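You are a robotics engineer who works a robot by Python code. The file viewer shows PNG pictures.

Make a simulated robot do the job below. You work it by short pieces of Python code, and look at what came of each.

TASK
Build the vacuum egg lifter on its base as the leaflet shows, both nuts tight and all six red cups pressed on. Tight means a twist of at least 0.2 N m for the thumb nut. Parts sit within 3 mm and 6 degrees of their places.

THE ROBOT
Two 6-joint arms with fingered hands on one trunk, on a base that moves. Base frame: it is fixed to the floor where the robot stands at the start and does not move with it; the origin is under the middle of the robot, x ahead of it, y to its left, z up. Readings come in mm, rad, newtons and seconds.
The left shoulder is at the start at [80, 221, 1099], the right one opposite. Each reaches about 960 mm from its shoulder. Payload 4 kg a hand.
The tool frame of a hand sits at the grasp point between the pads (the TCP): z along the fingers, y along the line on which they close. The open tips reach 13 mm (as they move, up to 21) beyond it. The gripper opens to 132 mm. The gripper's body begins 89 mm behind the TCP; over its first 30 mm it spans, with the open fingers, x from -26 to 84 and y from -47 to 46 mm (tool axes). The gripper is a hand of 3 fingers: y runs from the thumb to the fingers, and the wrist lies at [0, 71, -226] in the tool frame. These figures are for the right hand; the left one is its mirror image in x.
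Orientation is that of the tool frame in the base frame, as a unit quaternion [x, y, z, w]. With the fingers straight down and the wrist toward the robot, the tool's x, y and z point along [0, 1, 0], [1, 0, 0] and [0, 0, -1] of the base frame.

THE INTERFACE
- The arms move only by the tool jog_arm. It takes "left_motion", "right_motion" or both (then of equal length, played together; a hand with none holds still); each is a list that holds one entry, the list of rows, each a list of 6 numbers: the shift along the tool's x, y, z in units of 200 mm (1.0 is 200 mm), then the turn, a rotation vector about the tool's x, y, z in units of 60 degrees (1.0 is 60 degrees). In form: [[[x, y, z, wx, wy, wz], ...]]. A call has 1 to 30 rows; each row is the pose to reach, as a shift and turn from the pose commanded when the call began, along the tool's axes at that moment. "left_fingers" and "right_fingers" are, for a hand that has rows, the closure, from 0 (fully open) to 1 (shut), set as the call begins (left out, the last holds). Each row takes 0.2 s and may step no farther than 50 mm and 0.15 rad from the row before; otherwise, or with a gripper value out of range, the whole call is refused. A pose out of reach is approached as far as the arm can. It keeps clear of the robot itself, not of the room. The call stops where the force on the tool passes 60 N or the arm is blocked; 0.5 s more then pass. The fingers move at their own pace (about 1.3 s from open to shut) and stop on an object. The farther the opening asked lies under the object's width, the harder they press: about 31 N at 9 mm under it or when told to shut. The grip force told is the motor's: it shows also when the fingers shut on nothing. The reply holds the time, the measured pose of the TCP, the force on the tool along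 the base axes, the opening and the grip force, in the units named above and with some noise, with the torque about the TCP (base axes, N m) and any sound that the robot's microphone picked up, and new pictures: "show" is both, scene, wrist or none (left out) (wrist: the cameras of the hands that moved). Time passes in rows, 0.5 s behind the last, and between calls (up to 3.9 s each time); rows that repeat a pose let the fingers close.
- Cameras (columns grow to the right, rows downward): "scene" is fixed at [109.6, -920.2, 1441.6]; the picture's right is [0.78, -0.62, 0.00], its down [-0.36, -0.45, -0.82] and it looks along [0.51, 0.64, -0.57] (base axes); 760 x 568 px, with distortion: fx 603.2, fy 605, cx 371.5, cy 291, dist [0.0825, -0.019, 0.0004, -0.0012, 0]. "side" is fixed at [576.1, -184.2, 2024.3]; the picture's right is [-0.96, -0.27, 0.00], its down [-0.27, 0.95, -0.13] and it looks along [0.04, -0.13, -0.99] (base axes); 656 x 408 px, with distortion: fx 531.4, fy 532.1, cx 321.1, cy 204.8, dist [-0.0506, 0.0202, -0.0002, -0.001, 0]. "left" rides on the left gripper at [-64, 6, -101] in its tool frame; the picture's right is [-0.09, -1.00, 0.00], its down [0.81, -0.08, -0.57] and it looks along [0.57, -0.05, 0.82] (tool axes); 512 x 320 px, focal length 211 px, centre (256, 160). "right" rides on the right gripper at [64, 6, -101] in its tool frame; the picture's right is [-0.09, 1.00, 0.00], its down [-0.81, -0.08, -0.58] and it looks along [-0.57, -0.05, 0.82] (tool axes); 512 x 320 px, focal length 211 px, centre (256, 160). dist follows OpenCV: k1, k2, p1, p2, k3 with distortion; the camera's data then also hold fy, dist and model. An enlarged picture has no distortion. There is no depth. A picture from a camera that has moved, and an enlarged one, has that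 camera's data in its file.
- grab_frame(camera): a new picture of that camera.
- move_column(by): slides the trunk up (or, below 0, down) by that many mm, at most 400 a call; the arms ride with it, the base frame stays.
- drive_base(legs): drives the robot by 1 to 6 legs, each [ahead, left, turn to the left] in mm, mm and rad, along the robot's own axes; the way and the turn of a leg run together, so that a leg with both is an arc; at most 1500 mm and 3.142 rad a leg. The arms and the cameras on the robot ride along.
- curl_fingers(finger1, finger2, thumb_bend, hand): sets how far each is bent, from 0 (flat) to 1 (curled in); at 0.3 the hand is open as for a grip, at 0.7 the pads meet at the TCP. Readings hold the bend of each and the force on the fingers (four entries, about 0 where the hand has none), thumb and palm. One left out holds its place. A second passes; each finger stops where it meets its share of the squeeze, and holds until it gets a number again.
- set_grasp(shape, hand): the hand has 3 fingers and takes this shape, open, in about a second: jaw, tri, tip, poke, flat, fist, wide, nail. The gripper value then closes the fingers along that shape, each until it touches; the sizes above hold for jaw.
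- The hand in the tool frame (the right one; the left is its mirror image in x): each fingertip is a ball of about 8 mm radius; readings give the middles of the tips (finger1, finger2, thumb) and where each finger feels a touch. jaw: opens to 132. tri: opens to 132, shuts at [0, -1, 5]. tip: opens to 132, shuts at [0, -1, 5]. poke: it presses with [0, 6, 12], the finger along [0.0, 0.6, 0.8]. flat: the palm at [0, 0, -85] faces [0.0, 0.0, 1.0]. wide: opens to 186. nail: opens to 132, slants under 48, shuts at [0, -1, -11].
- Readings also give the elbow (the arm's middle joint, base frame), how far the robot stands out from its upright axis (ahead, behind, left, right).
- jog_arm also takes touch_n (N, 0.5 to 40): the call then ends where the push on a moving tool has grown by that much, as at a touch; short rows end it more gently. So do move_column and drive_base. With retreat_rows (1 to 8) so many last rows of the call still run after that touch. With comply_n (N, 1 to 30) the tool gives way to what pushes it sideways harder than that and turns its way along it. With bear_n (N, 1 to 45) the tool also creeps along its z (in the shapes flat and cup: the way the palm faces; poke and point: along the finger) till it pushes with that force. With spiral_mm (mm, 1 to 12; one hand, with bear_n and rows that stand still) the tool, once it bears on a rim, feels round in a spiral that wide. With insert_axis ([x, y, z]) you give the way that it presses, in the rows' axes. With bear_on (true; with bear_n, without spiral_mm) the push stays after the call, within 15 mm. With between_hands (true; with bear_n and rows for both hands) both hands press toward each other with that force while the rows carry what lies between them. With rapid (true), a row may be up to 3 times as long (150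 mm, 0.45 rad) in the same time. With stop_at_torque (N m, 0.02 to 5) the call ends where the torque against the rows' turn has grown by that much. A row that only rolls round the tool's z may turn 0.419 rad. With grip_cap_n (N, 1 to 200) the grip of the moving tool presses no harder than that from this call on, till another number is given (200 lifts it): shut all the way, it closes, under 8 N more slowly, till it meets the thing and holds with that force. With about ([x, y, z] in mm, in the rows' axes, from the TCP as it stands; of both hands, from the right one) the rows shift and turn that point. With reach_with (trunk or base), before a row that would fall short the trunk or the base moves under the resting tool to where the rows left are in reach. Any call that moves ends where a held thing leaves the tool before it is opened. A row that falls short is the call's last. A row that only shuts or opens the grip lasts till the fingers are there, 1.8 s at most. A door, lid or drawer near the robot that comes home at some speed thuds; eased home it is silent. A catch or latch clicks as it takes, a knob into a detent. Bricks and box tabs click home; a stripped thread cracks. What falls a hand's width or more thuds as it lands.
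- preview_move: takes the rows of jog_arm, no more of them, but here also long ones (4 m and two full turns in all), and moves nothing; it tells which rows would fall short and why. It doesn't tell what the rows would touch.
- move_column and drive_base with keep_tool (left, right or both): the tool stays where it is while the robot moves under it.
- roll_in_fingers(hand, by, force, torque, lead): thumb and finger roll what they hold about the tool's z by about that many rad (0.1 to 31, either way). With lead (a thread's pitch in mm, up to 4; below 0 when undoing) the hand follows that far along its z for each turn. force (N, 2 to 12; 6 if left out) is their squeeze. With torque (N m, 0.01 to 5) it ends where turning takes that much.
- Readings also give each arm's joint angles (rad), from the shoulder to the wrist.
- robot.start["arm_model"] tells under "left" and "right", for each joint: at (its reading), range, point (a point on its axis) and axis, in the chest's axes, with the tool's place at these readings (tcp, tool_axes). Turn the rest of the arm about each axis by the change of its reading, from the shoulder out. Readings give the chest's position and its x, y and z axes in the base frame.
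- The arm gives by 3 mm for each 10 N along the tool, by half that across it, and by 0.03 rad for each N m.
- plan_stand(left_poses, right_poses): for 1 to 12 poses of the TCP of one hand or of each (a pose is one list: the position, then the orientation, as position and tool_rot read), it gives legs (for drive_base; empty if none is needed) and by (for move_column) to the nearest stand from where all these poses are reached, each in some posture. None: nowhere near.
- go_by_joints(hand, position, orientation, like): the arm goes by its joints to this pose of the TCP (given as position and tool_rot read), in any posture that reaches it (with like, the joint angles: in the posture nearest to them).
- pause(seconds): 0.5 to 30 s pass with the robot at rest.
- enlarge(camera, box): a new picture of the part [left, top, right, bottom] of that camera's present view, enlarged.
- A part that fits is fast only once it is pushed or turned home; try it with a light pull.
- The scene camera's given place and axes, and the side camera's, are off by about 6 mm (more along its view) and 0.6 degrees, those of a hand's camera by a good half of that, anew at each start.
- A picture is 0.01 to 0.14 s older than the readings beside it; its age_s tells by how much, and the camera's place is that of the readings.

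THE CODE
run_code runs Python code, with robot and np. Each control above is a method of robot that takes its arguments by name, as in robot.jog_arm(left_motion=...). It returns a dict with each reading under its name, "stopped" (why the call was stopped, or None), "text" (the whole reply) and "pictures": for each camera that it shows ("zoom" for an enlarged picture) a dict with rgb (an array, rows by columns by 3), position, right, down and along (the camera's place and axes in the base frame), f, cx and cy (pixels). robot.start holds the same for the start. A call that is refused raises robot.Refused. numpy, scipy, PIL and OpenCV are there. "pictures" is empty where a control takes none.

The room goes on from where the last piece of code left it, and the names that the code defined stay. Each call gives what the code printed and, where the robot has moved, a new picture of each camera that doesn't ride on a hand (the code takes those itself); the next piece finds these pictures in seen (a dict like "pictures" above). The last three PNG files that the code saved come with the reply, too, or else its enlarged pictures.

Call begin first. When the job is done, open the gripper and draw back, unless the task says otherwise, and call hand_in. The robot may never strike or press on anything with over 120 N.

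Request:
begin()

```text
The code runs in /workdir/runs/start0.
clock: 0.0
left_position: [446.4, 597.3, 569.1]
left_tool_rot: [0.685, 0.685, 0.247, -0.004]
left_wrist_force: [-0.7, -0.2, 0.4]
left_torque: [-0.03, 0.04, -0.01]
left_width: 131.9
left_gripper_force: 0.1
left_shape: jaw
left_bend: [0.3, 0.3, 0.3]
left_finger forces: [0.1, 0.0, 0.0, 0.1, 0.0, 0.1]
left_fingertips: [[-12.2, 74.0, 5.4], [11.5, 74.0, 4.8], [-0.5, -75.1, 3.4]]
left_joint angles: [0.691, 0.227, 0.0, 1.599, -0.496, -1.871, -0.705]
left_elbow: [173.9, 298.5, 742.8]
right_position: [236.6, -243.8, 1160.7]
right_tool_rot: [0.708, 0.707, 0.0, 0.0]
right_wrist_force: [0.3, 0.2, -0.8]
right_torque: [0.03, -0.02, 0.0]
right_width: 132.0
right_gripper_force: 0.1
right_shape: jaw
right_bend: [0.3, 0.3, 0.3]
right_finger forces: [0.1, 0.0, 0.1, 0.0, 0.0, 0.0]
right_fingertips: [[12.0, 74.0, 4.5], [-11.9, 73.7, 4.8], [-0.1, -75.0, 4.1]]
right_joint angles: [0.105, 1.412, 0.0, 2.293, 0.07, 1.883, -0.059]
right_elbow: [453.4, -260.4, 1075.5]
trunk travel left (down, up): [-352.0, 488.0]
robot x, y, heading: [0.6, -2.5, -0.002]
stands out: [531.0, 290.0, 617.0, 314.0]
chest position: [3.2, 0.7, 1099.8]
chest axes: [[1.0, 0.0, -0.0025], [0.0, 1.0, -0.0006], [0.0025, 0.0006, 1.0]]
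at 0 s; pictures: scene, side
```

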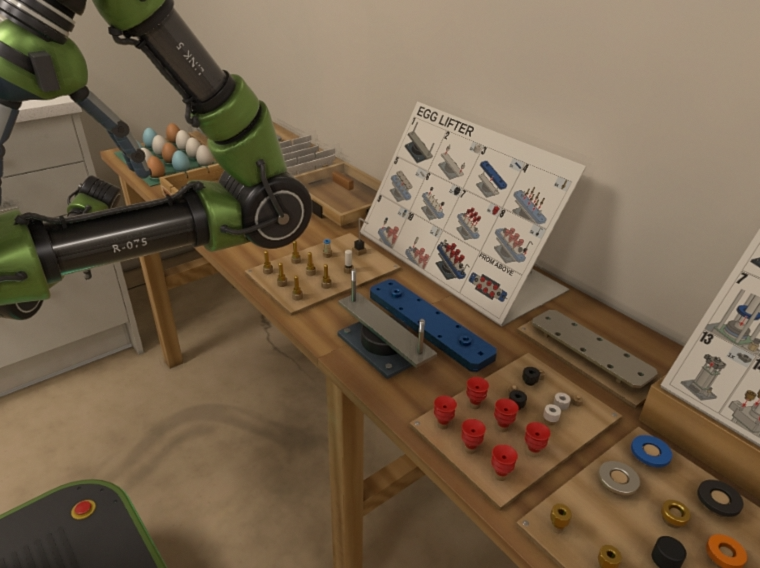

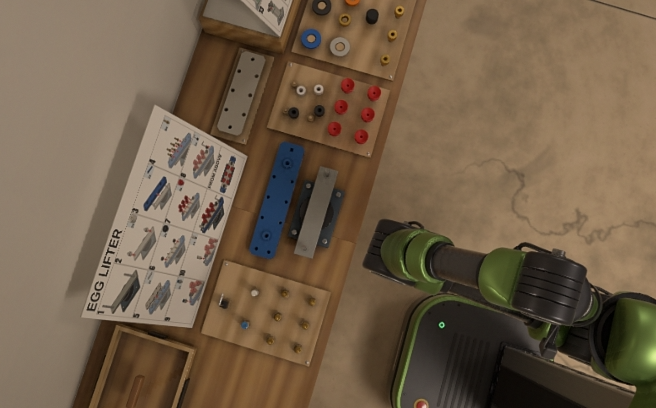

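```python
from PIL import Image
import cv2, os
print(robot.start.keys())
print(robot.start['arm_model'])
def save(p,name):
    Image.fromarray(np.asarray(p['rgb'] if isinstance(p,dict) else p).astype(np.uint8)).save(name)
r=robot.enlarge(camera='scene',box=[355,95,595,330]); save(r['pictures']['zoom'],'a.png'); print({k:v for k,v in r['pictures']['zoom'].items() if k!='rgb'}, r['pictures']['zoom']['rgb'].shape)
r=robot.enlarge(camera='side',box=[70,95,260,335]); save(r['pictures']['zoom'],'b.png')
```

```text
dict_keys(['stopped', 'text', 'clock', 'left_position', 'left_tool_rot', 'left_wrist_force', 'left_torque', 'left_width', 'left_gripper_force', 'left_shape', 'left_bend', 'left_finger forces', 'left_fingertips', 'left_joint angles', 'left_elbow', 'right_position', 'right_tool_rot', 'right_wrist_force', 'right_torque', 'right_width', 'right_gripper_force', 'right_shape', 'right_bend', 'right_finger forces', 'right_fingertips', 'right_joint angles', 'right_elbow', 'trunk travel left (down, up)', 'robot x, y, heading', 'stands out', 'chest position', 'chest axes', 'pictures', 'arm_model'])
{'left': {'at': [0.69167, 0.22654, 0.0, 1.59855, -0.4962, -1.87047, -0.70476], 'range': [[-1.8675, 1.8675], [-1.15192, 2.16421], [0.0, 0.0], [0.03491, 2.56563], [-2.86234, 2.86234], [-2.00713, 2.00713], [-3.00197, 3.00197]], 'point': [[77.0, 220.2, 104.1], [77.3, 220.2, 0.5], [97.0, 236.4, -109.1], [171.5, 297.7, -356.2], [260.5, 371.4, -365.1], [433.7, 514.9, -306.1], [409.5, 536.2, -368.3]], 'axis': [[-0.0025, -0.0006, 1.0], [0.6378, -0.7702, 0.0012], [0.0, 0.0, 0.0], [0.6378, -0.7702, 0.0012], [-0.7448, -0.6172, -0.2537], [0.6543, -0.6007, -0.4595], [0.3452, -0.3034, 0.8882]], 'slides': [False, False, False, False, False, False, False], 'tcp': [443.4, 597.0, -527.6], 'tool_axes':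 [[-0.0625, 0.9368, 0.3443], [0.9392, -0.0614, 0.3377], [0.3375, 0.3445, -0.876]]}, 'right': {'at': [0.10472, 1.41232, 0.0, 2.29336, 0.07051, 1.88251, -0.05864], 'range': [[-1.8675, 1.8675], [-1.15192, 2.16421], [0.0, 0.0], [0.03491, 2.56563], [-2.86234, 2.86234], [-2.00713, 2.00713], [-3.00197, 3.00197]], 'point': [[77.0, -221.5, 103.8], [77.3, -221.4, 0.2], [187.8, -233.0, -17.3], [451.6, -260.7, -20.6], [425.0, -258.0, 92.1], [300.8, -245.1, 288.4], [256.0, -245.1, 234.6]], 'axis': [[0.0025, 0.0006, -1.0], [-0.1045, -0.9945, -0.0008], [0.0, 0.0, 0.0], [-0.1045, -0.9945, -0.0008], [-0.5339, 0.0554, 0.8437], [-0.0452, -0.9983, 0.037], [-0.6398, 0.0005, -0.7685]], 'slides': [False, False, False, False, False, False, False], 'tcp': [231.0, -245.0, 62.5], 'tool_axes': [[0.0001, 1.0, 0.0006], [1.0, -0.0001, 0.0038], [0.0038, 0.0006, -1.0]]}}
{'position': array([ 109.6, -920.2, 1441.6]), 'right': array([ 0.7815, -0.6239,  0.    ]), 'down': array([-0.3557, -0.4455, -0.8216]), 'along': array([ 0.5126,  0.6421, -0.5701]), 'f': 1473.6, 'cx': 129.6, 'cy': 473.4, 'age_s': 0.047} (568, 760, 3)
at 0 s; pictures: a.png, b.png
```

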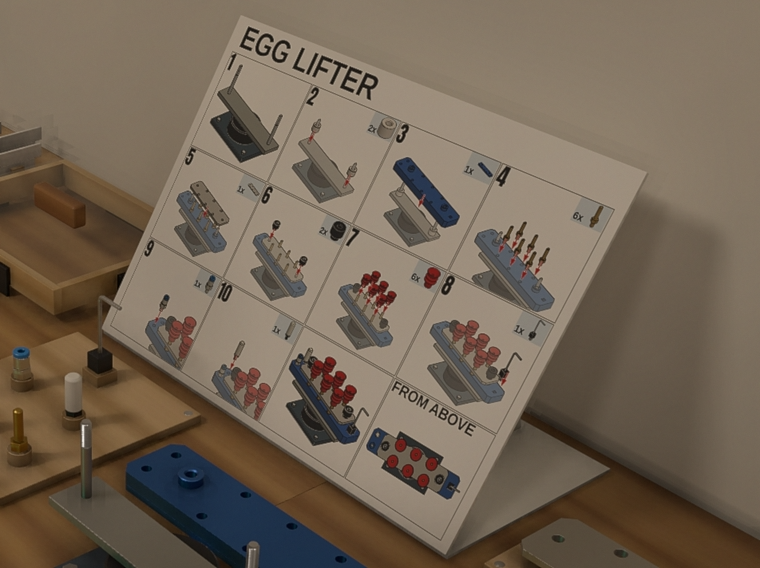

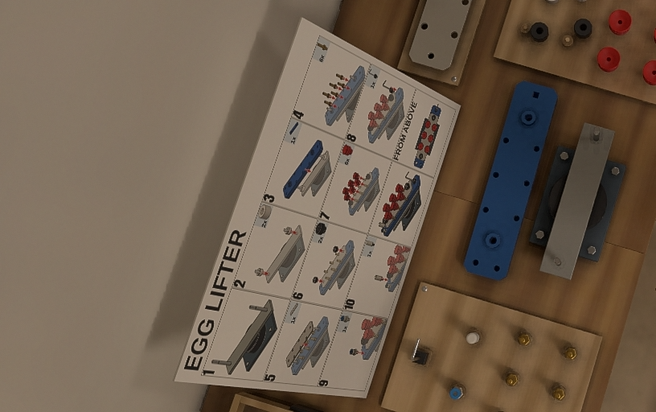

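```python
def zoom(cam,box,name=None):
    r=robot.enlarge(camera=cam,box=[int(b) for b in box]); p=r['pictures']['zoom']
    if name: save(p,name)
    return p
def tozs(x,y): return (371.5+ (x-129.6)/1473.6*603.2, 291+(y-473.4)/1473.6*605)
zoom('scene',[395,110,515,200],'a.png')
zoom('scene',[465,145,585,235],'b.png')
zoom('scene',[370,160,490,250],'c.png')
```

```text
at 0 s; pictures: a.png, b.png, c.png
```

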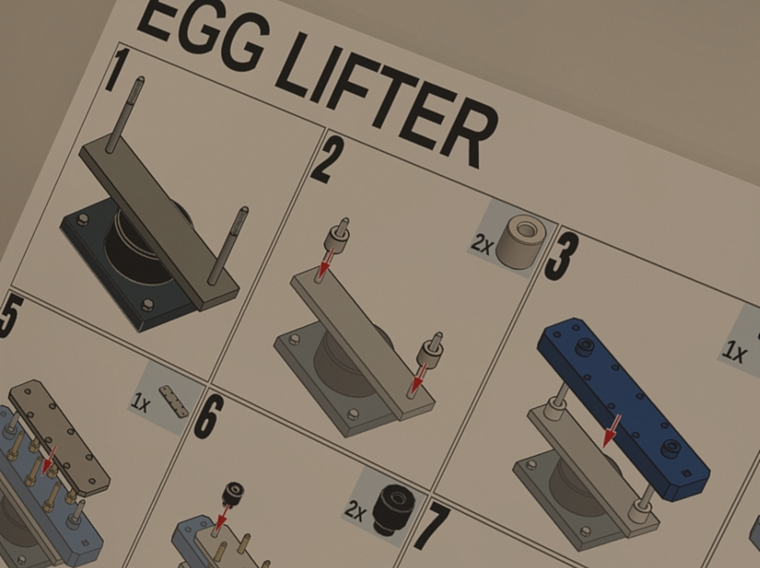

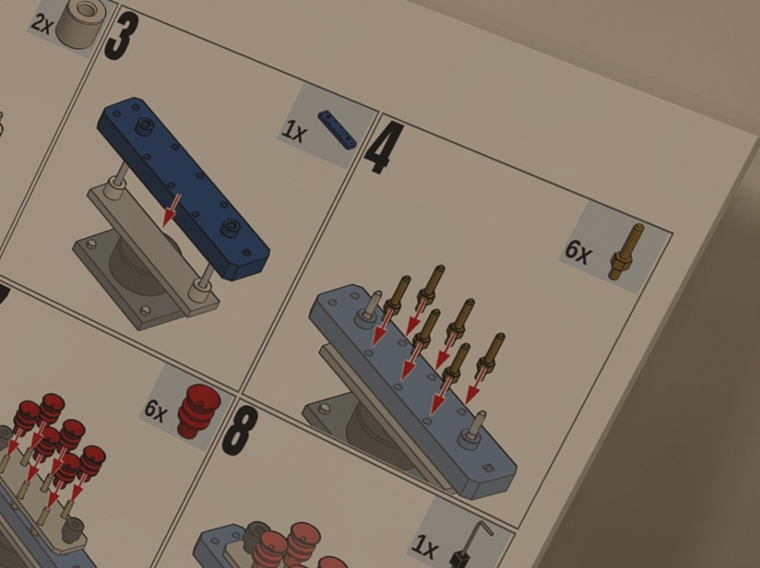

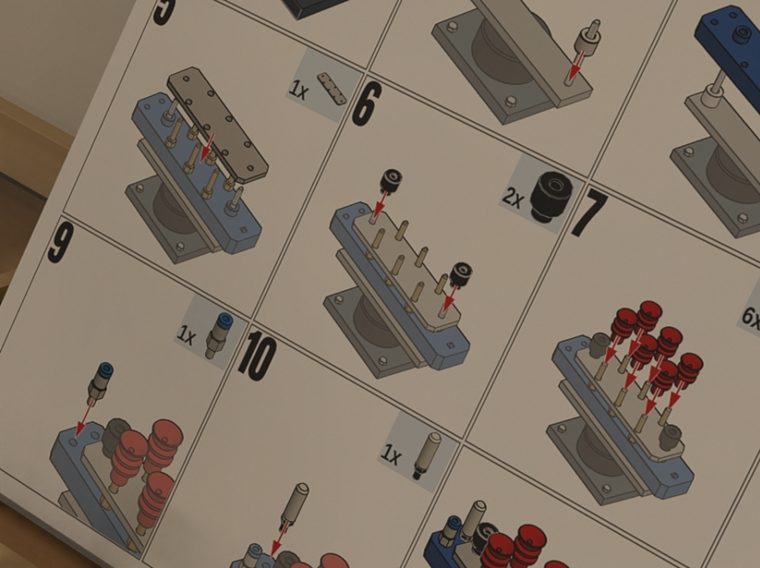

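```python
zoom('scene',[440,190,560,280],'a.png')
zoom('scene',[360,205,480,295],'b.png')
zoom('scene',[415,230,535,320],'c.png')
```

```text
at 0 s; pictures: a.png, b.png, c.png
```

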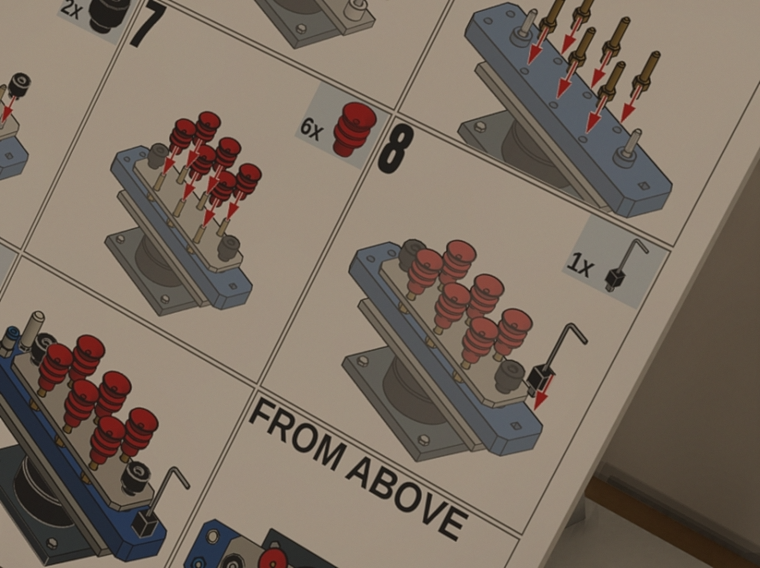

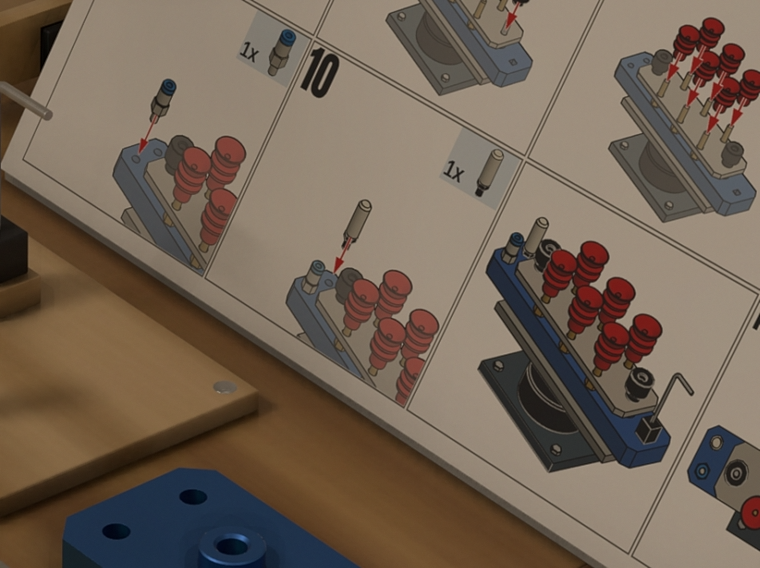

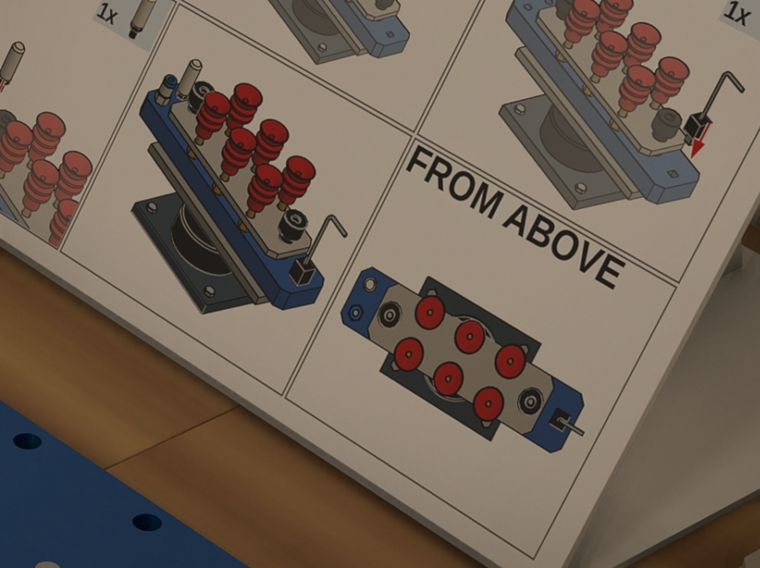

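```python
zoom('scene',[240,215,400,335],'a.png')
zoom('scene',[330,260,510,395],'b.png')
zoom('scene',[410,340,630,505],'c.png')
```

```text
at 0 s; pictures: a.png, b.png, c.png
```

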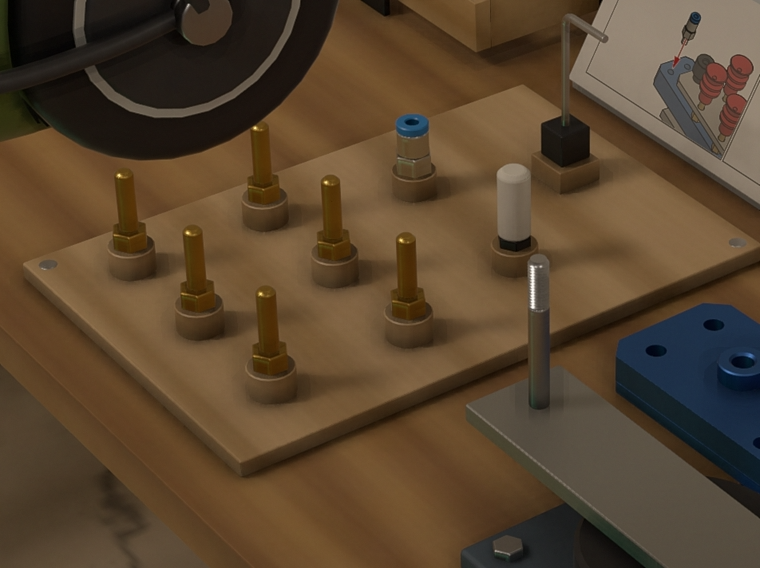

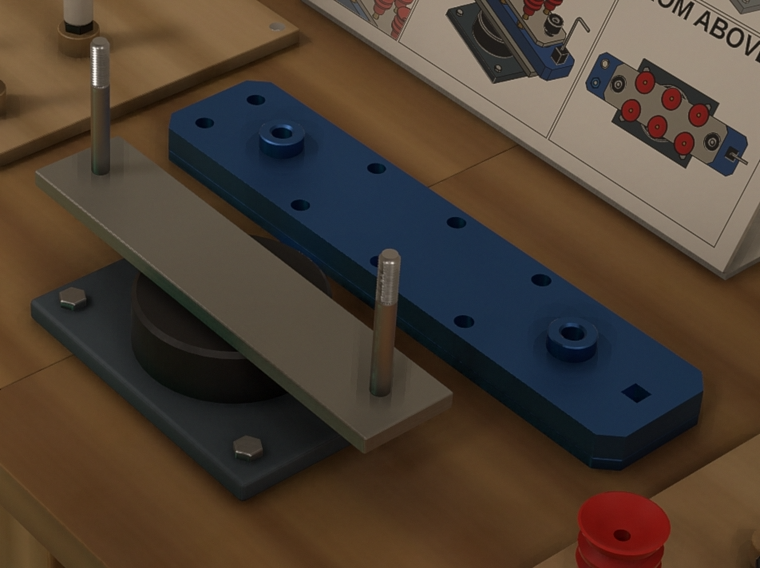

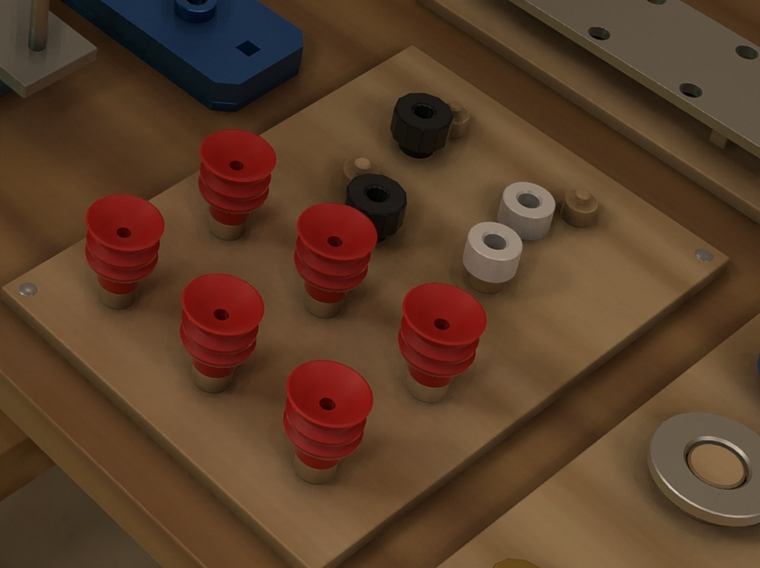

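```python
zoom('side',[190,255,370,367],'a.png')
zoom('side',[200,135,410,266],'b.png')
zoom('side',[205,40,405,164],'c.png')
```

```text
at 0 s; pictures: a.png, b.png, c.png
```

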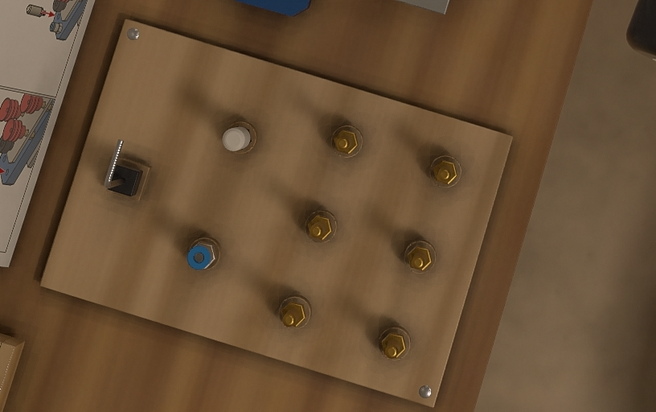

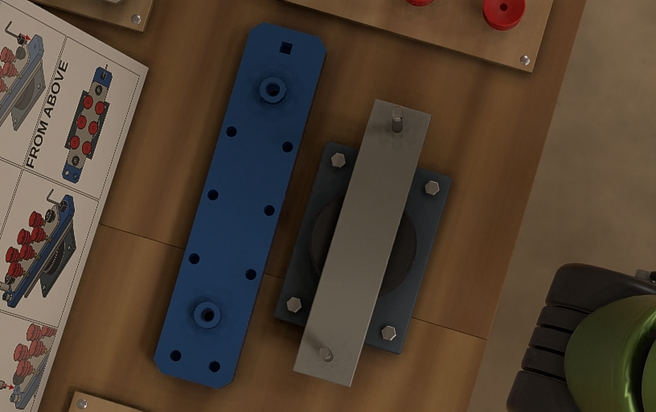

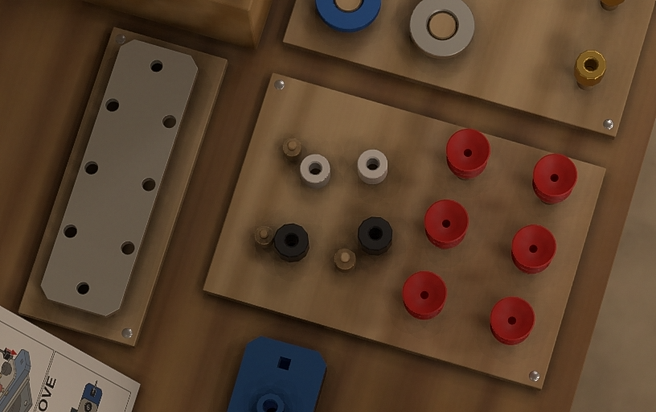

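```python
from scipy.spatial.transform import Rotation as Rot
np.set_printoptions(precision=2,suppress=True,linewidth=160)
def ray(p,u,v):
    d=np.array(p['along'])+np.array(p['right'])*(u-p['cx'])/p['f']+np.array(p['down'])*(v-p['cy'])/p.get('fy',p['f'])
    return np.array(p['position'],float),d/np.linalg.norm(d)
def tri(obs):
    A=np.zeros((3,3));b=np.zeros(3)
    rs=[ray(*o) for o in obs]
    for o,d in rs:
        M=np.eye(3)-np.outer(d,d);A+=M;b+=M@o
    X=np.linalg.solve(A,b)
    return X,[round(float(np.linalg.norm(np.cross(X-o,d))),2) for o,d in rs]
def onz(p,u,v,z):
    o,d=ray(p,u,v); return o+d*(z-o[2])/d[2]
def proj(p,X):
    q=np.asarray(X,float)-np.array(p['position']); z=q@np.array(p['along'])
    return np.stack([p['cx']+p['f']*(q@np.array(p['right']))/z,p['cy']+p.get('fy',p['f'])*(q@np.array(p['down']))/z],-1)
S1=zoom('scene',[240,215,400,335]);S2=zoom('scene',[330,260,510,395]);S3=zoom('scene',[410,340,630,505])
T1=zoom('side',[190,255,370,367]);T2=zoom('side',[200,135,410,266]);T3=zoom('side',[205,40,405,164])
F={
'studL top':((S2,100,41),(T2,326,355)),
'studR top':((S2,390,254),(T2,397,115)),
'studR base':((S2,381,391),(T2,397,128)),
'bar c1':((S2,366,440),(T2,431,114)),
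'bar c2':((S2,452,394),(T2,376,99)),
'bar c3':((S2,36,173),(T2,351,387)),
'bar c4':((S2,119,138),(T2,294,371)),
'blue bossL':((S2,282,132),(T2,207,315)),
'blue bossR':((S2,573,332),(T2,273,89)),
'blue sq':((S2,636,393),(T2,286,48)),
'blue h1':((S2,204,123),(T2,214,366)),
'blue h2':((S2,256,100),(T2,176,356)),
'blue a1':((S2,300,205),(T2,250,274)),
'blue a3':((S2,464,322),(T2,287,147)),
'blue b1':((S2,376,168),(T2,194,259)),
'blue b2':((S2,456,222),(T2,213,195)),
'blue b3':((S2,541,280),(T2,231,132)),
'nut1':((S3,423,110),(T3,291,240)),
'nut2':((S3,377,193),(T3,375,233)),
'sp1':((S3,528,200),(T3,315,168)),
'sp2':((S3,494,241),(T3,373,164)),
'cup1':((S3,237,166),(T3,424,295)),
'cup2':((S3,124,232),(T3,512,320)),
'cup3':((S3,335,241),(T3,446,224)),
'cup4':((S3,221,314),(T3,533,249)),
'cup5':((S3,441,324),(T3,468,153)),
'cup6':((S3,327,403),(T3,554,178)),
'tray2 screw':((S3,28,289),(T3,535,376)),
'tray2 screw2':((S3,704,255),(T3,280,85)),
'stem1':((S1,124,173),(T1,392,351)),
'stem2':((S1,192,229),(T1,418,263)),
'stem3':((S1,266,290),(T1,444,174)),
'stem4':((S1,260,126),(T1,287,320)),
'stem5':((S1,330,179),(T1,315,231)),
'stem6':((S1,406,236),(T1,341,141)),
'fitting':((S1,412,122),(T1,200,258)),
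'silencer':((S1,513,170),(T1,234,138)),
'tray1 screw':((S1,47,264),(T1,425,391)),
'tray1 screw2':((S1,737,243),(T1,134,34)),
}
P0={}
for k,o in F.items():
    X,e=tri(o);P0[k]=X;print(k,X,e)
```

```text
studL top [ 624.75 -229.33  887.96] [1.83, 1.83]
studR top [ 623.15 -403.53  885.92] [2.4, 2.4]
studR base [ 622.3  -405.53  823.79] [3.5, 3.5]
bar c1 [ 600.55 -422.21  823.43] [4.08, 4.08]
bar c2 [ 643.03 -422.26  822.54] [3.78, 3.78]
bar c3 [ 602.93 -214.17  824.17] [2.88, 2.88]
bar c4 [ 646.02 -214.1   823.07] [2.62, 2.62]
blue bossL [ 719.61 -235.96  806.33] [3.38, 3.38]
blue bossR [ 720.32 -411.58  806.  ] [3.97, 3.97]
blue sq [ 720.68 -446.1   797.62] [4.14, 4.14]
blue h1 [ 704.37 -201.42  799.06] [3.76, 3.76]
blue h2 [ 734.03 -201.12  798.66] [3.18, 3.18]
blue a1 [ 698.08 -273.95  798.66] [3.92, 3.92]
blue a3 [ 698.62 -373.44  797.79] [3.96, 3.96]
blue b1 [ 741.68 -273.46  798.23] [3.64, 3.64]
blue b2 [ 741.81 -323.38  798.21] [3.74, 3.74]
blue b3 [ 742.53 -372.97  797.35] [3.9, 3.9]
nut1 [ 739.99 -532.04  809.  ] [4.49, 4.49]
nut2 [ 682.94 -553.68  809.6 ] [4.34, 4.34]
sp1 [ 739.37 -591.43  800.03] [4.86, 4.86]
sp2 [ 698.4  -602.64  810.48] [4.56, 4.56]
cup1 [ 635.68 -515.14  824.5 ] [4.02, 4.02]
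cup2 [ 570.49 -514.25  826.33] [4.03, 4.03]
cup3 [ 634.71 -569.63  824.62] [4.03, 4.03]
cup4 [ 569.8  -568.59  825.6 ] [4.11, 4.11]
cup5 [ 633.49 -624.54  824.53] [4.4, 4.4]
cup6 [ 569.01 -623.27  825.45] [4.33, 4.33]
tray2 screw [ 543.34 -488.75  790.11] [3.86, 3.86]
tray2 screw2 [ 784.66 -650.93  785.7 ] [4.69, 4.69]
stem1 [578.36 -12.15 838.84] [2.92, 2.92]
stem2 [577.62 -65.93 838.72] [3.01, 3.01]
stem3 [ 576.98 -120.89  838.51] [3.18, 3.18]
stem4 [644.01 -11.87 837.09] [3.17, 3.17]
stem5 [642.6  -66.79 837.73] [3.3, 3.3]
stem6 [ 642.12 -122.27  838.05] [3.93, 3.93]
fitting [706.83 -31.22 825.16] [2.63, 2.63]
silencer [ 705.86 -106.37  836.98] [3.39, 3.39]
tray1 screw [551.5   12.29 793.29] [3.58, 3.58]
tray1 screw2 [ 791.69 -148.45  788.66] [3.38, 3.38]
at 0 s; pictures: 019_zoom.png, 020_zoom.png, 021_zoom.png
```

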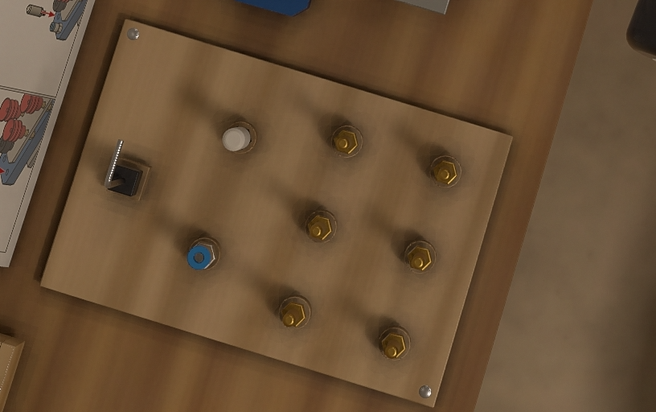

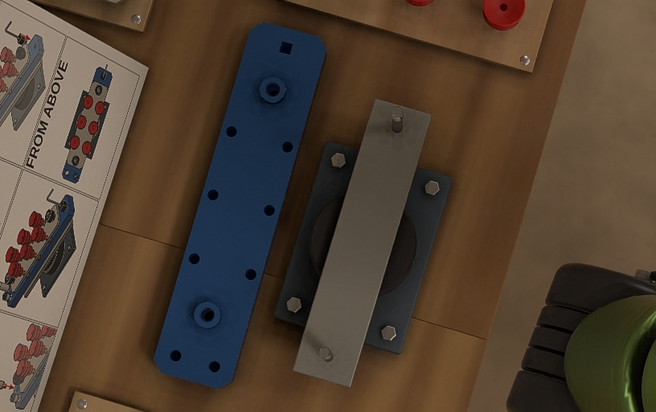

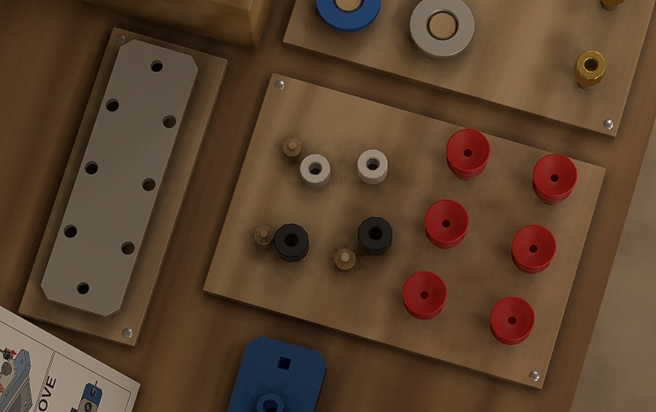

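```python
import time
rs=[robot.pause(seconds=0.5) for i in range(5)]
for r in rs: print(r['right_position'],r['right_tool_rot'],r['right_wrist_force'],r['right_joint angles'],r['robot x, y, heading'],r['chest position'])
print(rs[-1]['text'])
for s in ['tri','tip','nail','jaw']:
    r=robot.set_grasp(shape=s,hand='right'); print(s,r['right_fingertips'],r['right_width'],r['right_bend'])
p=robot.grab_frame(camera='right');save(p['pictures']['right'],'a.png')
print({k:v for k,v in p['pictures']['right'].items() if k!='rgb'})
p=robot.grab_frame(camera='left');save(p['pictures']['left'],'b.png')
print(p['text'])
```

```text
[236.4, -243.3, 1160.5] [0.708, 0.707, 0.0, 0.001] [-0.4, 0.6, -0.3] [0.101, 1.412, 0.0, 2.293, 0.07, 1.881, -0.056] [0.6, -2.5, -0.002] [3.2, 0.7, 1099.8]
[236.4, -243.3, 1160.5] [0.708, 0.707, 0.0, 0.001] [-0.5, 0.3, 0.1] [0.101, 1.412, 0.0, 2.295, 0.07, 1.881, -0.056] [0.6, -2.5, -0.002] [3.2, 0.7, 1099.8]
[236.4, -243.4, 1160.5] [0.708, 0.707, 0.0, 0.001] [-0.2, 0.0, 0.1] [0.101, 1.412, 0.0, 2.295, 0.07, 1.881, -0.056] [0.6, -2.5, -0.002] [3.2, 0.7, 1099.8]
[236.4, -243.4, 1160.5] [0.708, 0.707, 0.0, 0.001] [0.0, 0.3, -0.3] [0.101, 1.412, 0.0, 2.295, 0.07, 1.881, -0.056] [0.6, -2.5, -0.002] [3.2, 0.7, 1099.8]
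[236.4, -243.4, 1160.5] [0.708, 0.707, 0.0, 0.001] [0.5, 0.0, 0.1] [0.101, 1.412, 0.0, 2.295, 0.07, 1.881, -0.056] [0.6, -2.5, -0.002] [3.2, 0.7, 1099.8]
clock: 2.5
left_position: [446.4, 596.9, 569.2]
left_tool_rot: [0.686, 0.685, 0.246, -0.004]
left_wrist_force: [0.3, -0.9, -0.1]
left_mean force: [-0.31, -0.02, 0.17]
left_torque: [0.02, -0.02, 0.0]
left_width: 131.9
left_gripper_force: 0.0
left_shape: jaw
left_bend: [0.3, 0.3, 0.3]
left_finger forces: [0.1, 0.0, 0.0, 0.0, 0.1, 0.0]
left_fingertips: [[-12.2, 74.0, 5.4], [11.5, 74.0, 4.8], [-0.5, -75.1, 3.4]]
left_joint angles: [0.691, 0.227, 0.0, 1.599, -0.497, -1.873, -0.705]
left_elbow: [173.0, 296.9, 740.4]
right_position: [236.4, -243.4, 1160.5]
right_tool_rot: [0.708, 0.707, 0.0, 0.001]
right_wrist_force: [0.5, 0.0, 0.1]
right_mean force: [0.15, -0.01, 0.13]
right_torque: [0.03, 0.02, -0.03]
right_width: 132.0
right_gripper_force: 0.0
right_shape: jaw
right_bend: [0.3, 0.3, 0.3]
right_finger forces: [0.0, 0.1, 0.0, 0.0, 0.0, 0.1]
right_fingertips: [[12.0, 74.0, 4.5], [-11.9, 73.7, 4.8], [-0.1, -75.0, 4.1]]
right_joint angles: [0.101, 1.412, 0.0, 2.295, 0.07, 1.881, -0.056]
right_elbow: [455.8, -260.0, 1075.1]
trunk travel left (down, up): [-352.0, 488.0]
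robot x, y, heading: [0.6, -2.5, -0.002]
stands out: [531.0, 290.0, 616.0, 313.0]
chest position: [3.2, 0.7, 1099.8]
chest axes: [[1.0, 0.0, -0.0025], [0.0, 1.0, -0.0006], [0.0025, 0.0006, 1.0]]
tri [[12.0, 74.0, 4.5], [-11.9, 73.7, 4.8], [-0.1, -75.0, 4.1]] 132.0 [0.3, 0.3, 0.3]
tip [[12.0, 74.0, 4.5], [-11.9, 73.7, 4.8], [-0.1, -75.0, 4.1]] 132.0 [0.3, 0.3, 0.3]
nail [[12.0, 74.0, 4.5], [-11.9, 73.7, 4.8], [-0.1, -75.0, 4.1]] 132.0 [0.3, 0.3, 0.3]
jaw [[12.0, 74.0, 4.5], [-11.9, 73.7, 4.8], [-0.1, -75.0, 4.1]] 132.0 [0.3, 0.3, 0.3]
{'position': array([ 242.4, -177.3, 1260.6]), 'right': array([ 1.  , -0.09, -0.  ]), 'down': array([-0.07, -0.81,  0.58]), 'along': array([-0.06, -0.57, -0.82]), 'f': 211.4, 'cx': 256.0, 'cy': 160.0, 'age_s': 0.034}
taken
at 6 s; pictures: scene, side, a.png, b.png
```

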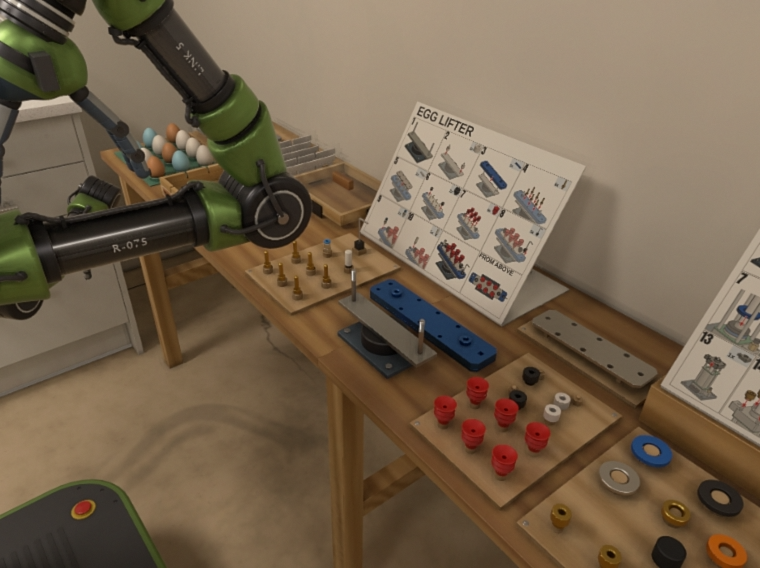

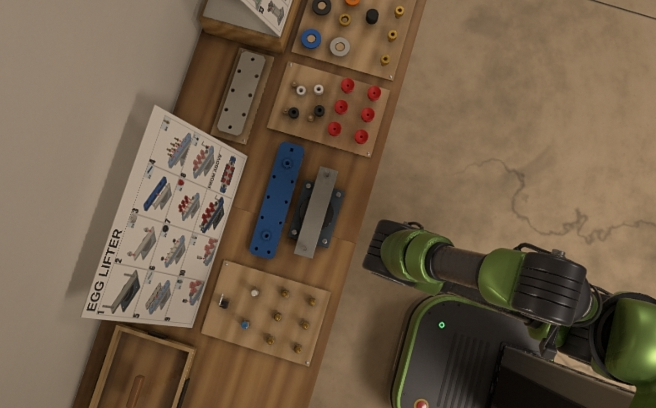

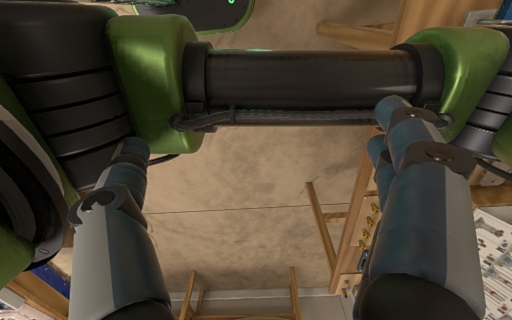

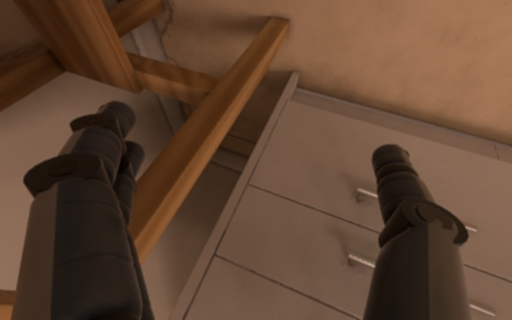

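```python
from scipy.optimize import least_squares
AM=robot.start['arm_model']
def fk(hand,q,chest=np.array([3.2,0.7,1099.8]),cax=np.array([[1.0, 0.0, -0.0025], [0.0, 1.0, -0.0006], [0.0025, 0.0006, 1.0]])):
    m=AM[hand]; R=np.eye(3);t=np.zeros(3);pts=[]
    for i in range(7):
        p=np.array(m['point'][i]);a=np.array(m['axis'][i])
        pts.append(R@p+t)
        if np.linalg.norm(a)<.5: continue
        Ri=Rot.from_rotvec(a/np.linalg.norm(a)*(q[i]-m['at'][i])).as_matrix()
        t=R@(p-Ri@p)+t;R=R@Ri
    C=np.array(cax).T
    return chest+C@(R@np.array(m['tcp'])+t),C@R@np.array(m['tool_axes']).T,chest+np.array(pts)@C.T
def Rdown(yaw):
    # yaw = heading (deg) of tool y (thumb->fingers) in the base frame
    a=np.radians(yaw);y=np.array([np.cos(a),np.sin(a),0]);z=np.array([0,0,-1.]);return np.stack([np.cross(y,z),y,z],1)
def ik(hand,pos,R,chest,q0=None,n=8):
    m=AM[hand];rg=np.array(m['range']);idx=[0,1,3,4,5,6];sols=[]
    rng=np.random.default_rng(0)
    def res(x):
        q=np.zeros(7);q[idx]=x;p,Rr,_=fk(hand,q,chest)
        return np.r_[(p-pos)/200,Rot.from_matrix(Rr@R.T).as_rotvec()]
    starts=[np.clip(np.array(q0)[idx],rg[idx,0]+1e-3,rg[idx,1]-1e-3)] if q0 is not None else [rng.uniform(rg[idx,0],rg[idx,1])*0.7+0.3*rg[idx].mean(1) for i in range(n)]
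    for x0 in starts:
        s=least_squares(res,x0,bounds=(rg[idx,0],rg[idx,1]),max_nfev=60)
        if s.cost<1e-6:
            q=np.zeros(7);q[idx]=s.x
            if not any(np.abs(q-o).max()<.05 for o in sols): sols.append(q)
    return sols
print(Rdown(0))
t0=time.time()
for dz in [150,300]:
  for yaw in [0,90,135,180,225,270]:
    ch=np.array([3.2,.7,1099.8+dz])
    for q in ik('right',np.array([622,-320,860.]),Rdown(yaw),ch,n=6):
        print(dz,yaw,q,fk('right',q,ch)[2][3])
print(time.time()-t0)
```

```text
[[-0.  1.  0.]
 [ 1.  0.  0.]
 [ 0.  0. -1.]]
150 90 [0.05 0.54 0.   1.55 2.39 1.93 1.18] [ 306.68 -232.68  948.65]
150 90 [ 0.05  0.54  0.    1.55 -0.76 -1.93 -1.96] [ 306.69 -232.66  948.65]
150 135 [0.1  0.43 0.   1.74 2.72 1.59 0.55] [ 269.49 -239.69  924.36]
150 135 [ 0.1   0.43  0.    1.74 -0.42 -1.59 -2.59] [ 269.5  -239.67  924.37]
150 180 [ 0.21  0.4   0.    1.79  0.13 -1.5   2.97] [ 256.77 -257.87  918.84]
150 225 [ 0.29  0.47  0.    1.66  0.61 -1.73  2.29] [ 276.59 -280.25  933.58]
150 225 [ 0.29  0.47  0.    1.66 -2.53  1.73 -0.85] [ 276.59 -280.26  933.58]
300 90 [0.05 0.45 0.   1.25 2.44 1.64 1.45] [ 278.34 -231.18 1079.27]
300 90 [ 0.05  0.45  0.    1.25 -0.7  -1.64 -1.69] [ 278.35 -231.16 1079.28]
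300 135 [0.1  0.31 0.   1.46 2.7  1.23 0.72] [ 230.95 -235.82 1054.67]
300 135 [ 0.1   0.31  0.    1.46 -0.45 -1.23 -2.42] [ 230.97 -235.8  1054.67]
300 180 [ 0.21  0.28  0.    1.51  0.15 -1.1   2.91] [ 216.43 -249.37 1049.54]
300 225 [ 0.29  0.37  0.    1.38  0.61 -1.4   2.06] [ 243.38 -270.16 1063.63]
300 225 [ 0.29  0.37  0.    1.38 -2.53  1.4  -1.08] [ 243.38 -270.17 1063.63]
300 270 [ 0.3   0.53  0.    1.12 -2.46  1.83 -1.76] [ 293.77 -287.64 1096.43]
300 270 [ 0.3   0.53  0.    1.12  0.69 -1.83  1.39] [ 293.78 -287.64 1096.44]
4.091663360595703
at 6 s; pictures: none, as the robot has not moved
```

```python
ST={'r':robot.pause(seconds=0.5)}
def upd(r):
    if 'right_position' in r: ST['r']=r
    return r
def pose(h='right',r=None):
    r=r or ST['r']; return np.array(r[h+'_position'],float),Rot.from_quat(r[h+'_tool_rot']).as_matrix()
def rows_to(h,pos=None,R=None,step=30,astep=0.12,hold=0,ease=True):
    p0,R0=pose(h)
    d=np.zeros(3) if pos is None else R0.T@(np.asarray(pos,float)-p0)
    w=np.zeros(3) if R is None else Rot.from_matrix(R0.T@R).as_rotvec()
    n=max(1,int(np.ceil(max(np.linalg.norm(d)/step,np.linalg.norm(w)/astep))))
    rows=[list(np.r_[d*k/n/200,w*k/n/np.radians(60)]) for k in range(1,n+1)]
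    return rows+[rows[-1]]*hold
def brief(r,h='right'):
    p,R=pose(h,r)
    yaw=np.degrees(np.arctan2(R[1,1],R[0,1]))%360
    print(h[0],'t%.0f'%r['clock'],'p',p,'yaw %.1f'%yaw,'z',np.round(R[:,2]*1000).astype(int),'F',r.get(h+'_mean force',r[h+'_wrist_force']),'w',r[h+'_width'],'g',r[h+'_gripper_force'],'STOP:'+str(r['stopped']) if r['stopped'] else '', extra(r))
def extra(r):
    return ' | '.join(l for l in r['text'].split('\n') if not l.startswith(('clock','left_','right_','trunk travel','robot x','stands out','chest ')))
def jog(h,rows,fingers=None,quiet=False,**kw):
    a={h+'_motion':[[list(map(float,x)) for x in rows]]}
    if fingers is not None: a[h+'_fingers']=float(fingers)
    r=upd(robot.jog_arm(**a,**kw))
    if not quiet or r['stopped']: brief(r,h)
    return r
def mv(pos=None,R=None,h='right',step=30,astep=0.12,hold=0,fingers=None,quiet=False,**kw):
    for it in range(6):
        rows=rows_to(h,pos,R,step,astep,hold)
        r=jog(h,rows[:30],fingers,quiet,**kw)
        if len(rows)<=30 or r['stopped']: break
    return r
def prev(pos=None,R=None,h='right'):
    r=robot.preview_move(**{h+'_motion':[[list(map(float,x)) for x in rows_to(h,pos,R,45,.14)]]}); print(r['text']); return r
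sd=seen['side']
for u,v in [(425,0),(355,240),(312,400)]: print(onz(sd,u,v,778))
prev([280,560,700],h='left')
```

```text
[ 512.99 -910.63  778.  ]
[ 522.4  -286.36  778.  ]
[520.12  87.67 778.  ]
left hand would fall short: row 3, 4, 5 (row 3: joint 5 at its end (1 is at the shoulder); short by 32.0 mm and 0.0 rad; the last pose is in reach with the trunk moved by 100.0 mm; with reach_with the robot looks for a place from which the rows are in reach)
left fingertips at the last pose, as now bent (base frame): [[351.0, 546.0, 716.0], [349.0, 568.0, 724.0], [210.0, 566.0, 671.0]]
at 7 s; pictures: scene, side
```

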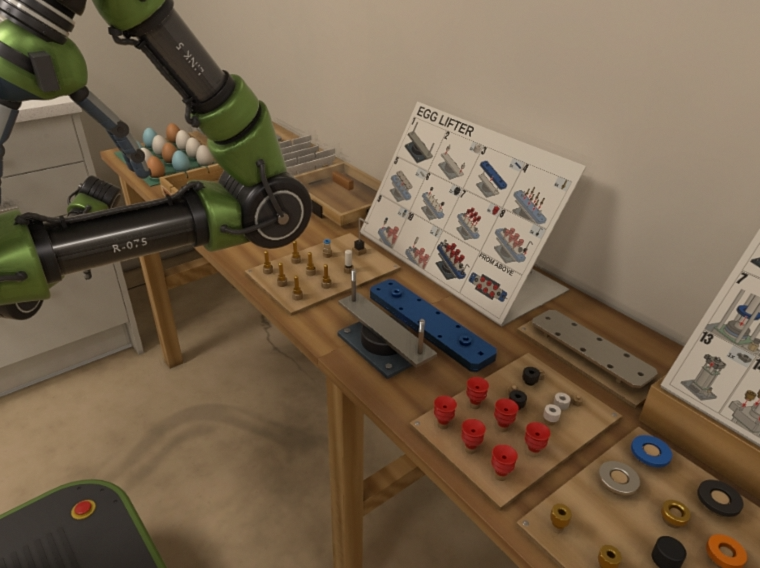

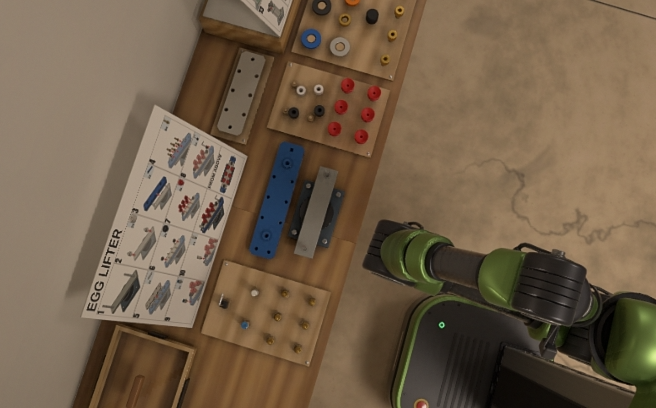

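```python
print(onz(seen['scene'],142,350,0))
r=prev([330,590,570],h='left')
if 'fall short' not in r['text']:
    mv([330,590,570],h='left')
    r=upd(robot.move_column(by=300)); brief(r,'left');brief(r); print(r['chest position'],r['left_joint angles'],r['stands out'])
```

```text
[509.95 933.35   0.  ]
every row is in reach
left fingertips at the last pose, as now bent (base frame): [[401.0, 576.0, 586.0], [400.0, 599.0, 594.0], [260.0, 596.0, 541.0]]
l t9 p [329.7 590.8 570.9] yaw 356.3 z [ 332  345 -878] F [0.5, 0.6, 0.0] w 131.9 g 0.0  left joints allow a turn about the tool's z of: [1.92, -0.349]
l t13 p [329.9 590.2 867.1] yaw 356.2 z [ 332  342 -879] F [0.2, -0.4, 0.3] w 131.9 g 0.0  
r t13 p [ 236.8 -244.3 1460.4] yaw 359.9 z [    1    -1 -1000] F [-0.2, 0.4, -0.9] w 132.0 g 0.1  
[2.5, 1.1, 1397.6] [0.878, -0.005, 0.0, 1.887, -0.499, -1.836, -0.899] [531.0, 290.0, 609.0, 313.0]
at 13 s; pictures: scene, side
```

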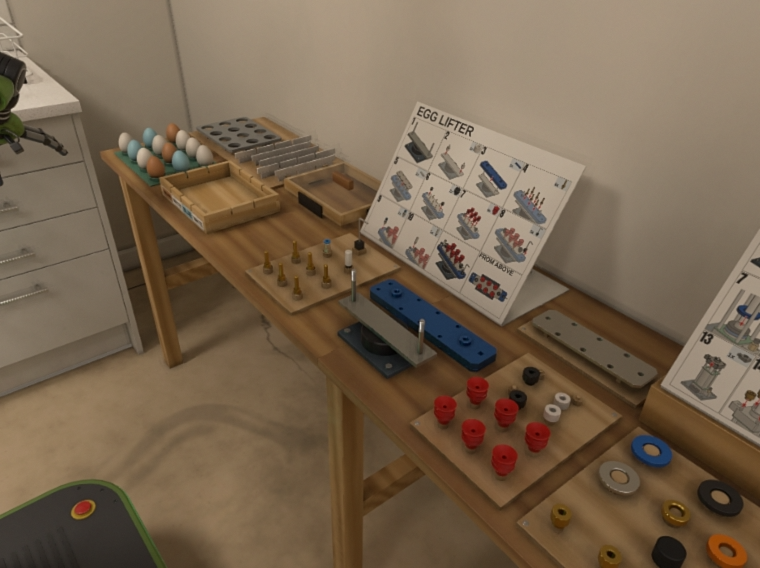

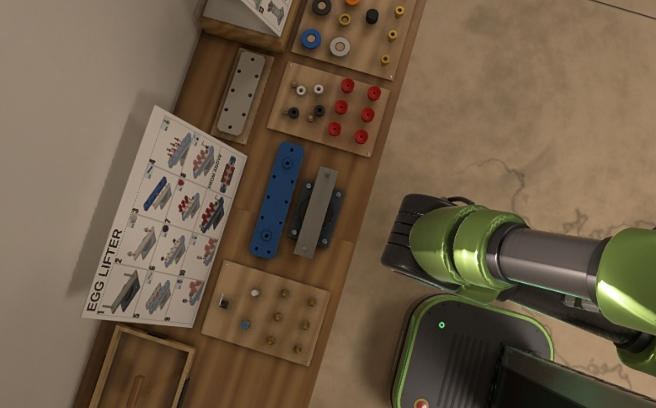

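```python
def chest(): return np.array(ST['r']['chest position'])
tp=np.array([520,-380,1080.])
sol=ik('right',tp,Rdown(225),chest()); print(sol)
qa=[q for q in sol if q[5]<0][0]
r=upd(robot.go_by_joints(hand='right',position=list(tp),orientation=list(Rot.from_matrix(Rdown(225)).as_quat()),like=list(qa)))
brief(r);print(r['right_joint angles'],r['stands out'],r['chest position'])
p=robot.grab_frame(camera='right');save(p['pictures']['right'],'a.png')
```

```text
[]
Traceback (most recent call last):
  File "code11", line 5, in <module>
    qa=[q for q in sol if q[5]<0][0]
       ~~~~~~~~~~~~~~~~~~~~~~~~~~^^^
IndexError: list index out of range
at 13 s; pictures: none, as the robot has not moved
```

```python
def ikA(pos,yaw,ch,h='right'):
    R=Rdown(yaw) if np.isscalar(yaw) else yaw
    sh=ch+np.array([77,-221 if h=='right' else 221,0]); w=np.array(pos)+R@np.array([0,71,-226])
    b=np.degrees(np.arctan2(w[1]-sh[1],w[0]-sh[0]))
    yy=np.degrees(np.arctan2(R[1,1],R[0,1]))%360
    s=1 if (yy-180-b)>0 else -1
    q0=[-np.radians(b),.4,0,1.4,.3*s,-1.3,2.3*s]
    sol=ik(h,np.array(pos,float),R,ch,q0=q0)
    return sol[0] if sol else None
for cz in [1300,1400]:
  ch=np.array([112,0,cz])
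  for nm,pos in [('base',(622,-320,860)),('baseHi',(622,-320,980)),('stem',(577,-12,830)),('sens',(760,-70,830)),('cup',(570,-623,820)),('nut',(740,-560,800)),('blue',(720,-323,790)),('plate',(850,-570,800))]:
    out=[]
    for yaw in [90,135,180,210,240,270]:
        q=ikA(pos,yaw,ch); out.append('%d:'%yaw+('--' if q is None else '(%.1f %.1f %.1f)'%(q[3],q[5],q[6])))
    print(cz,nm,*out)
```

```text
1300 base 90:(1.9 -1.9 -2.0) 135:(2.0 -1.6 -2.6) 180:(2.1 -1.5 2.9) 210:(2.0 -1.6 2.4) 240:(1.9 -1.9 2.0) 270:--
1300 baseHi 90:-- 135:(2.2 -1.9 -2.7) 180:(2.2 -1.8 3.0) 210:(2.2 -1.9 2.6) 240:-- 270:--
1300 stem 90:-- 135:(1.9 -1.8 -2.0) 180:(2.0 -1.5 -2.6) 210:-- 240:(2.0 -1.5 2.6) 270:(1.9 -1.7 2.1)
1300 sens 90:(1.0 -1.9 -1.4) 135:(1.3 -1.5 -2.1) 180:(1.5 -1.3 -2.9) 210:(1.5 -1.3 2.8) 240:(1.4 -1.4 2.3) 270:(1.3 -1.7 1.8)
1300 cup 90:(1.6 -1.4 -2.3) 135:-- 180:(1.5 -1.5 2.3) 210:(1.4 -1.7 1.8) 240:(1.2 -2.0 1.4) 270:--
1300 nut 90:(1.0 -1.4 -2.0) 135:(1.2 -1.1 -2.8) 180:(1.1 -1.2 2.5) 210:(0.9 -1.4 1.9) 240:(0.6 -1.6 1.4) 270:--
1300 blue 90:(1.4 -1.7 -1.8) 135:(1.6 -1.3 -2.5) 180:(1.6 -1.2 2.9) 210:(1.6 -1.4 2.4) 240:(1.4 -1.6 1.9) 270:(1.2 -1.9 1.4)
1300 plate 90:-- 135:-- 180:-- 210:-- 240:-- 270:--
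1400 base 90:(1.7 -1.7 -1.8) 135:(1.8 -1.3 -2.5) 180:(1.9 -1.2 2.9) 210:(1.8 -1.4 2.3) 240:(1.7 -1.7 1.8) 270:(1.6 -2.0 1.4)
1400 baseHi 90:(1.9 -2.0 -2.0) 135:(2.1 -1.6 -2.6) 180:(2.1 -1.5 2.9) 210:(2.0 -1.7 2.5) 240:(1.9 -1.9 2.1) 270:--
1400 stem 90:-- 135:(1.6 -1.6 -1.8) 180:(1.8 -1.2 -2.5) 210:-- 240:(1.8 -1.2 2.5) 270:(1.7 -1.5 2.0)
1400 sens 90:(0.7 -1.7 -1.2) 135:(1.1 -1.3 -1.9) 180:(1.3 -1.0 -2.8) 210:(1.3 -1.0 2.8) 240:(1.2 -1.2 2.2) 270:(1.0 -1.5 1.7)
1400 cup 90:(1.3 -1.2 -2.2) 135:-- 180:(1.3 -1.2 2.1) 210:(1.1 -1.5 1.7) 240:(0.9 -1.8 1.2) 270:(0.7 -1.9 0.7)
1400 nut 90:(0.4 -1.0 -1.7) 135:(0.8 -0.8 -2.8) 180:(0.7 -0.9 2.3) 210:(0.3 -1.0 1.6) 240:-- 270:--
1400 blue 90:(1.1 -1.5 -1.6) 135:(1.3 -1.1 -2.3) 180:(1.3 -0.9 2.9) 210:(1.3 -1.1 2.2) 240:(1.1 -1.4 1.7) 270:(0.9 -1.7 1.2)
1400 plate 90:-- 135:-- 180:-- 210:-- 240:-- 270:--
at 13 s; pictures: none, as the robot has not moved
```

```python
for q in ([0.9,-0.5,0,2.3,-0.5,-1.6,-0.9],[0.9,-0.7,0,2.4,-0.5,-1.6,-0.9],[1.1,-0.4,0,2.3,-0.5,-1.6,-0.9]):
    p,R,pts=fk('left',q,chest());print(p,pts[3],pts[5],p+R@[0,80,5])
q=[1.1,-0.4,0,2.3,-0.5,-1.6,-0.9]
p,R,pts=fk('left',q,chest())
prev(p,R,h='left')
```

```text
[229.82 479.5  881.5 ] [ -11.31  106.51 1050.45] [ 201.11  374.18 1091.21] [304.74 466.81 906.99]
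[176.88 412.79 874.25] [ -52.39   54.75 1086.5 ] [ 161.5   324.27 1092.93] [253.28 401.96 895.96]
[198.25 548.78 913.58] [  29.38  122.26 1037.56] [ 181.77  421.65 1112.22] [272.97 548.8  942.6 ]
every row is in reach
left fingertips at the last pose, as now bent (base frame): [[269.0, 538.0, 936.0], [264.0, 558.0, 949.0], [130.0, 553.0, 882.0]]
at 13 s; pictures: scene, side
```

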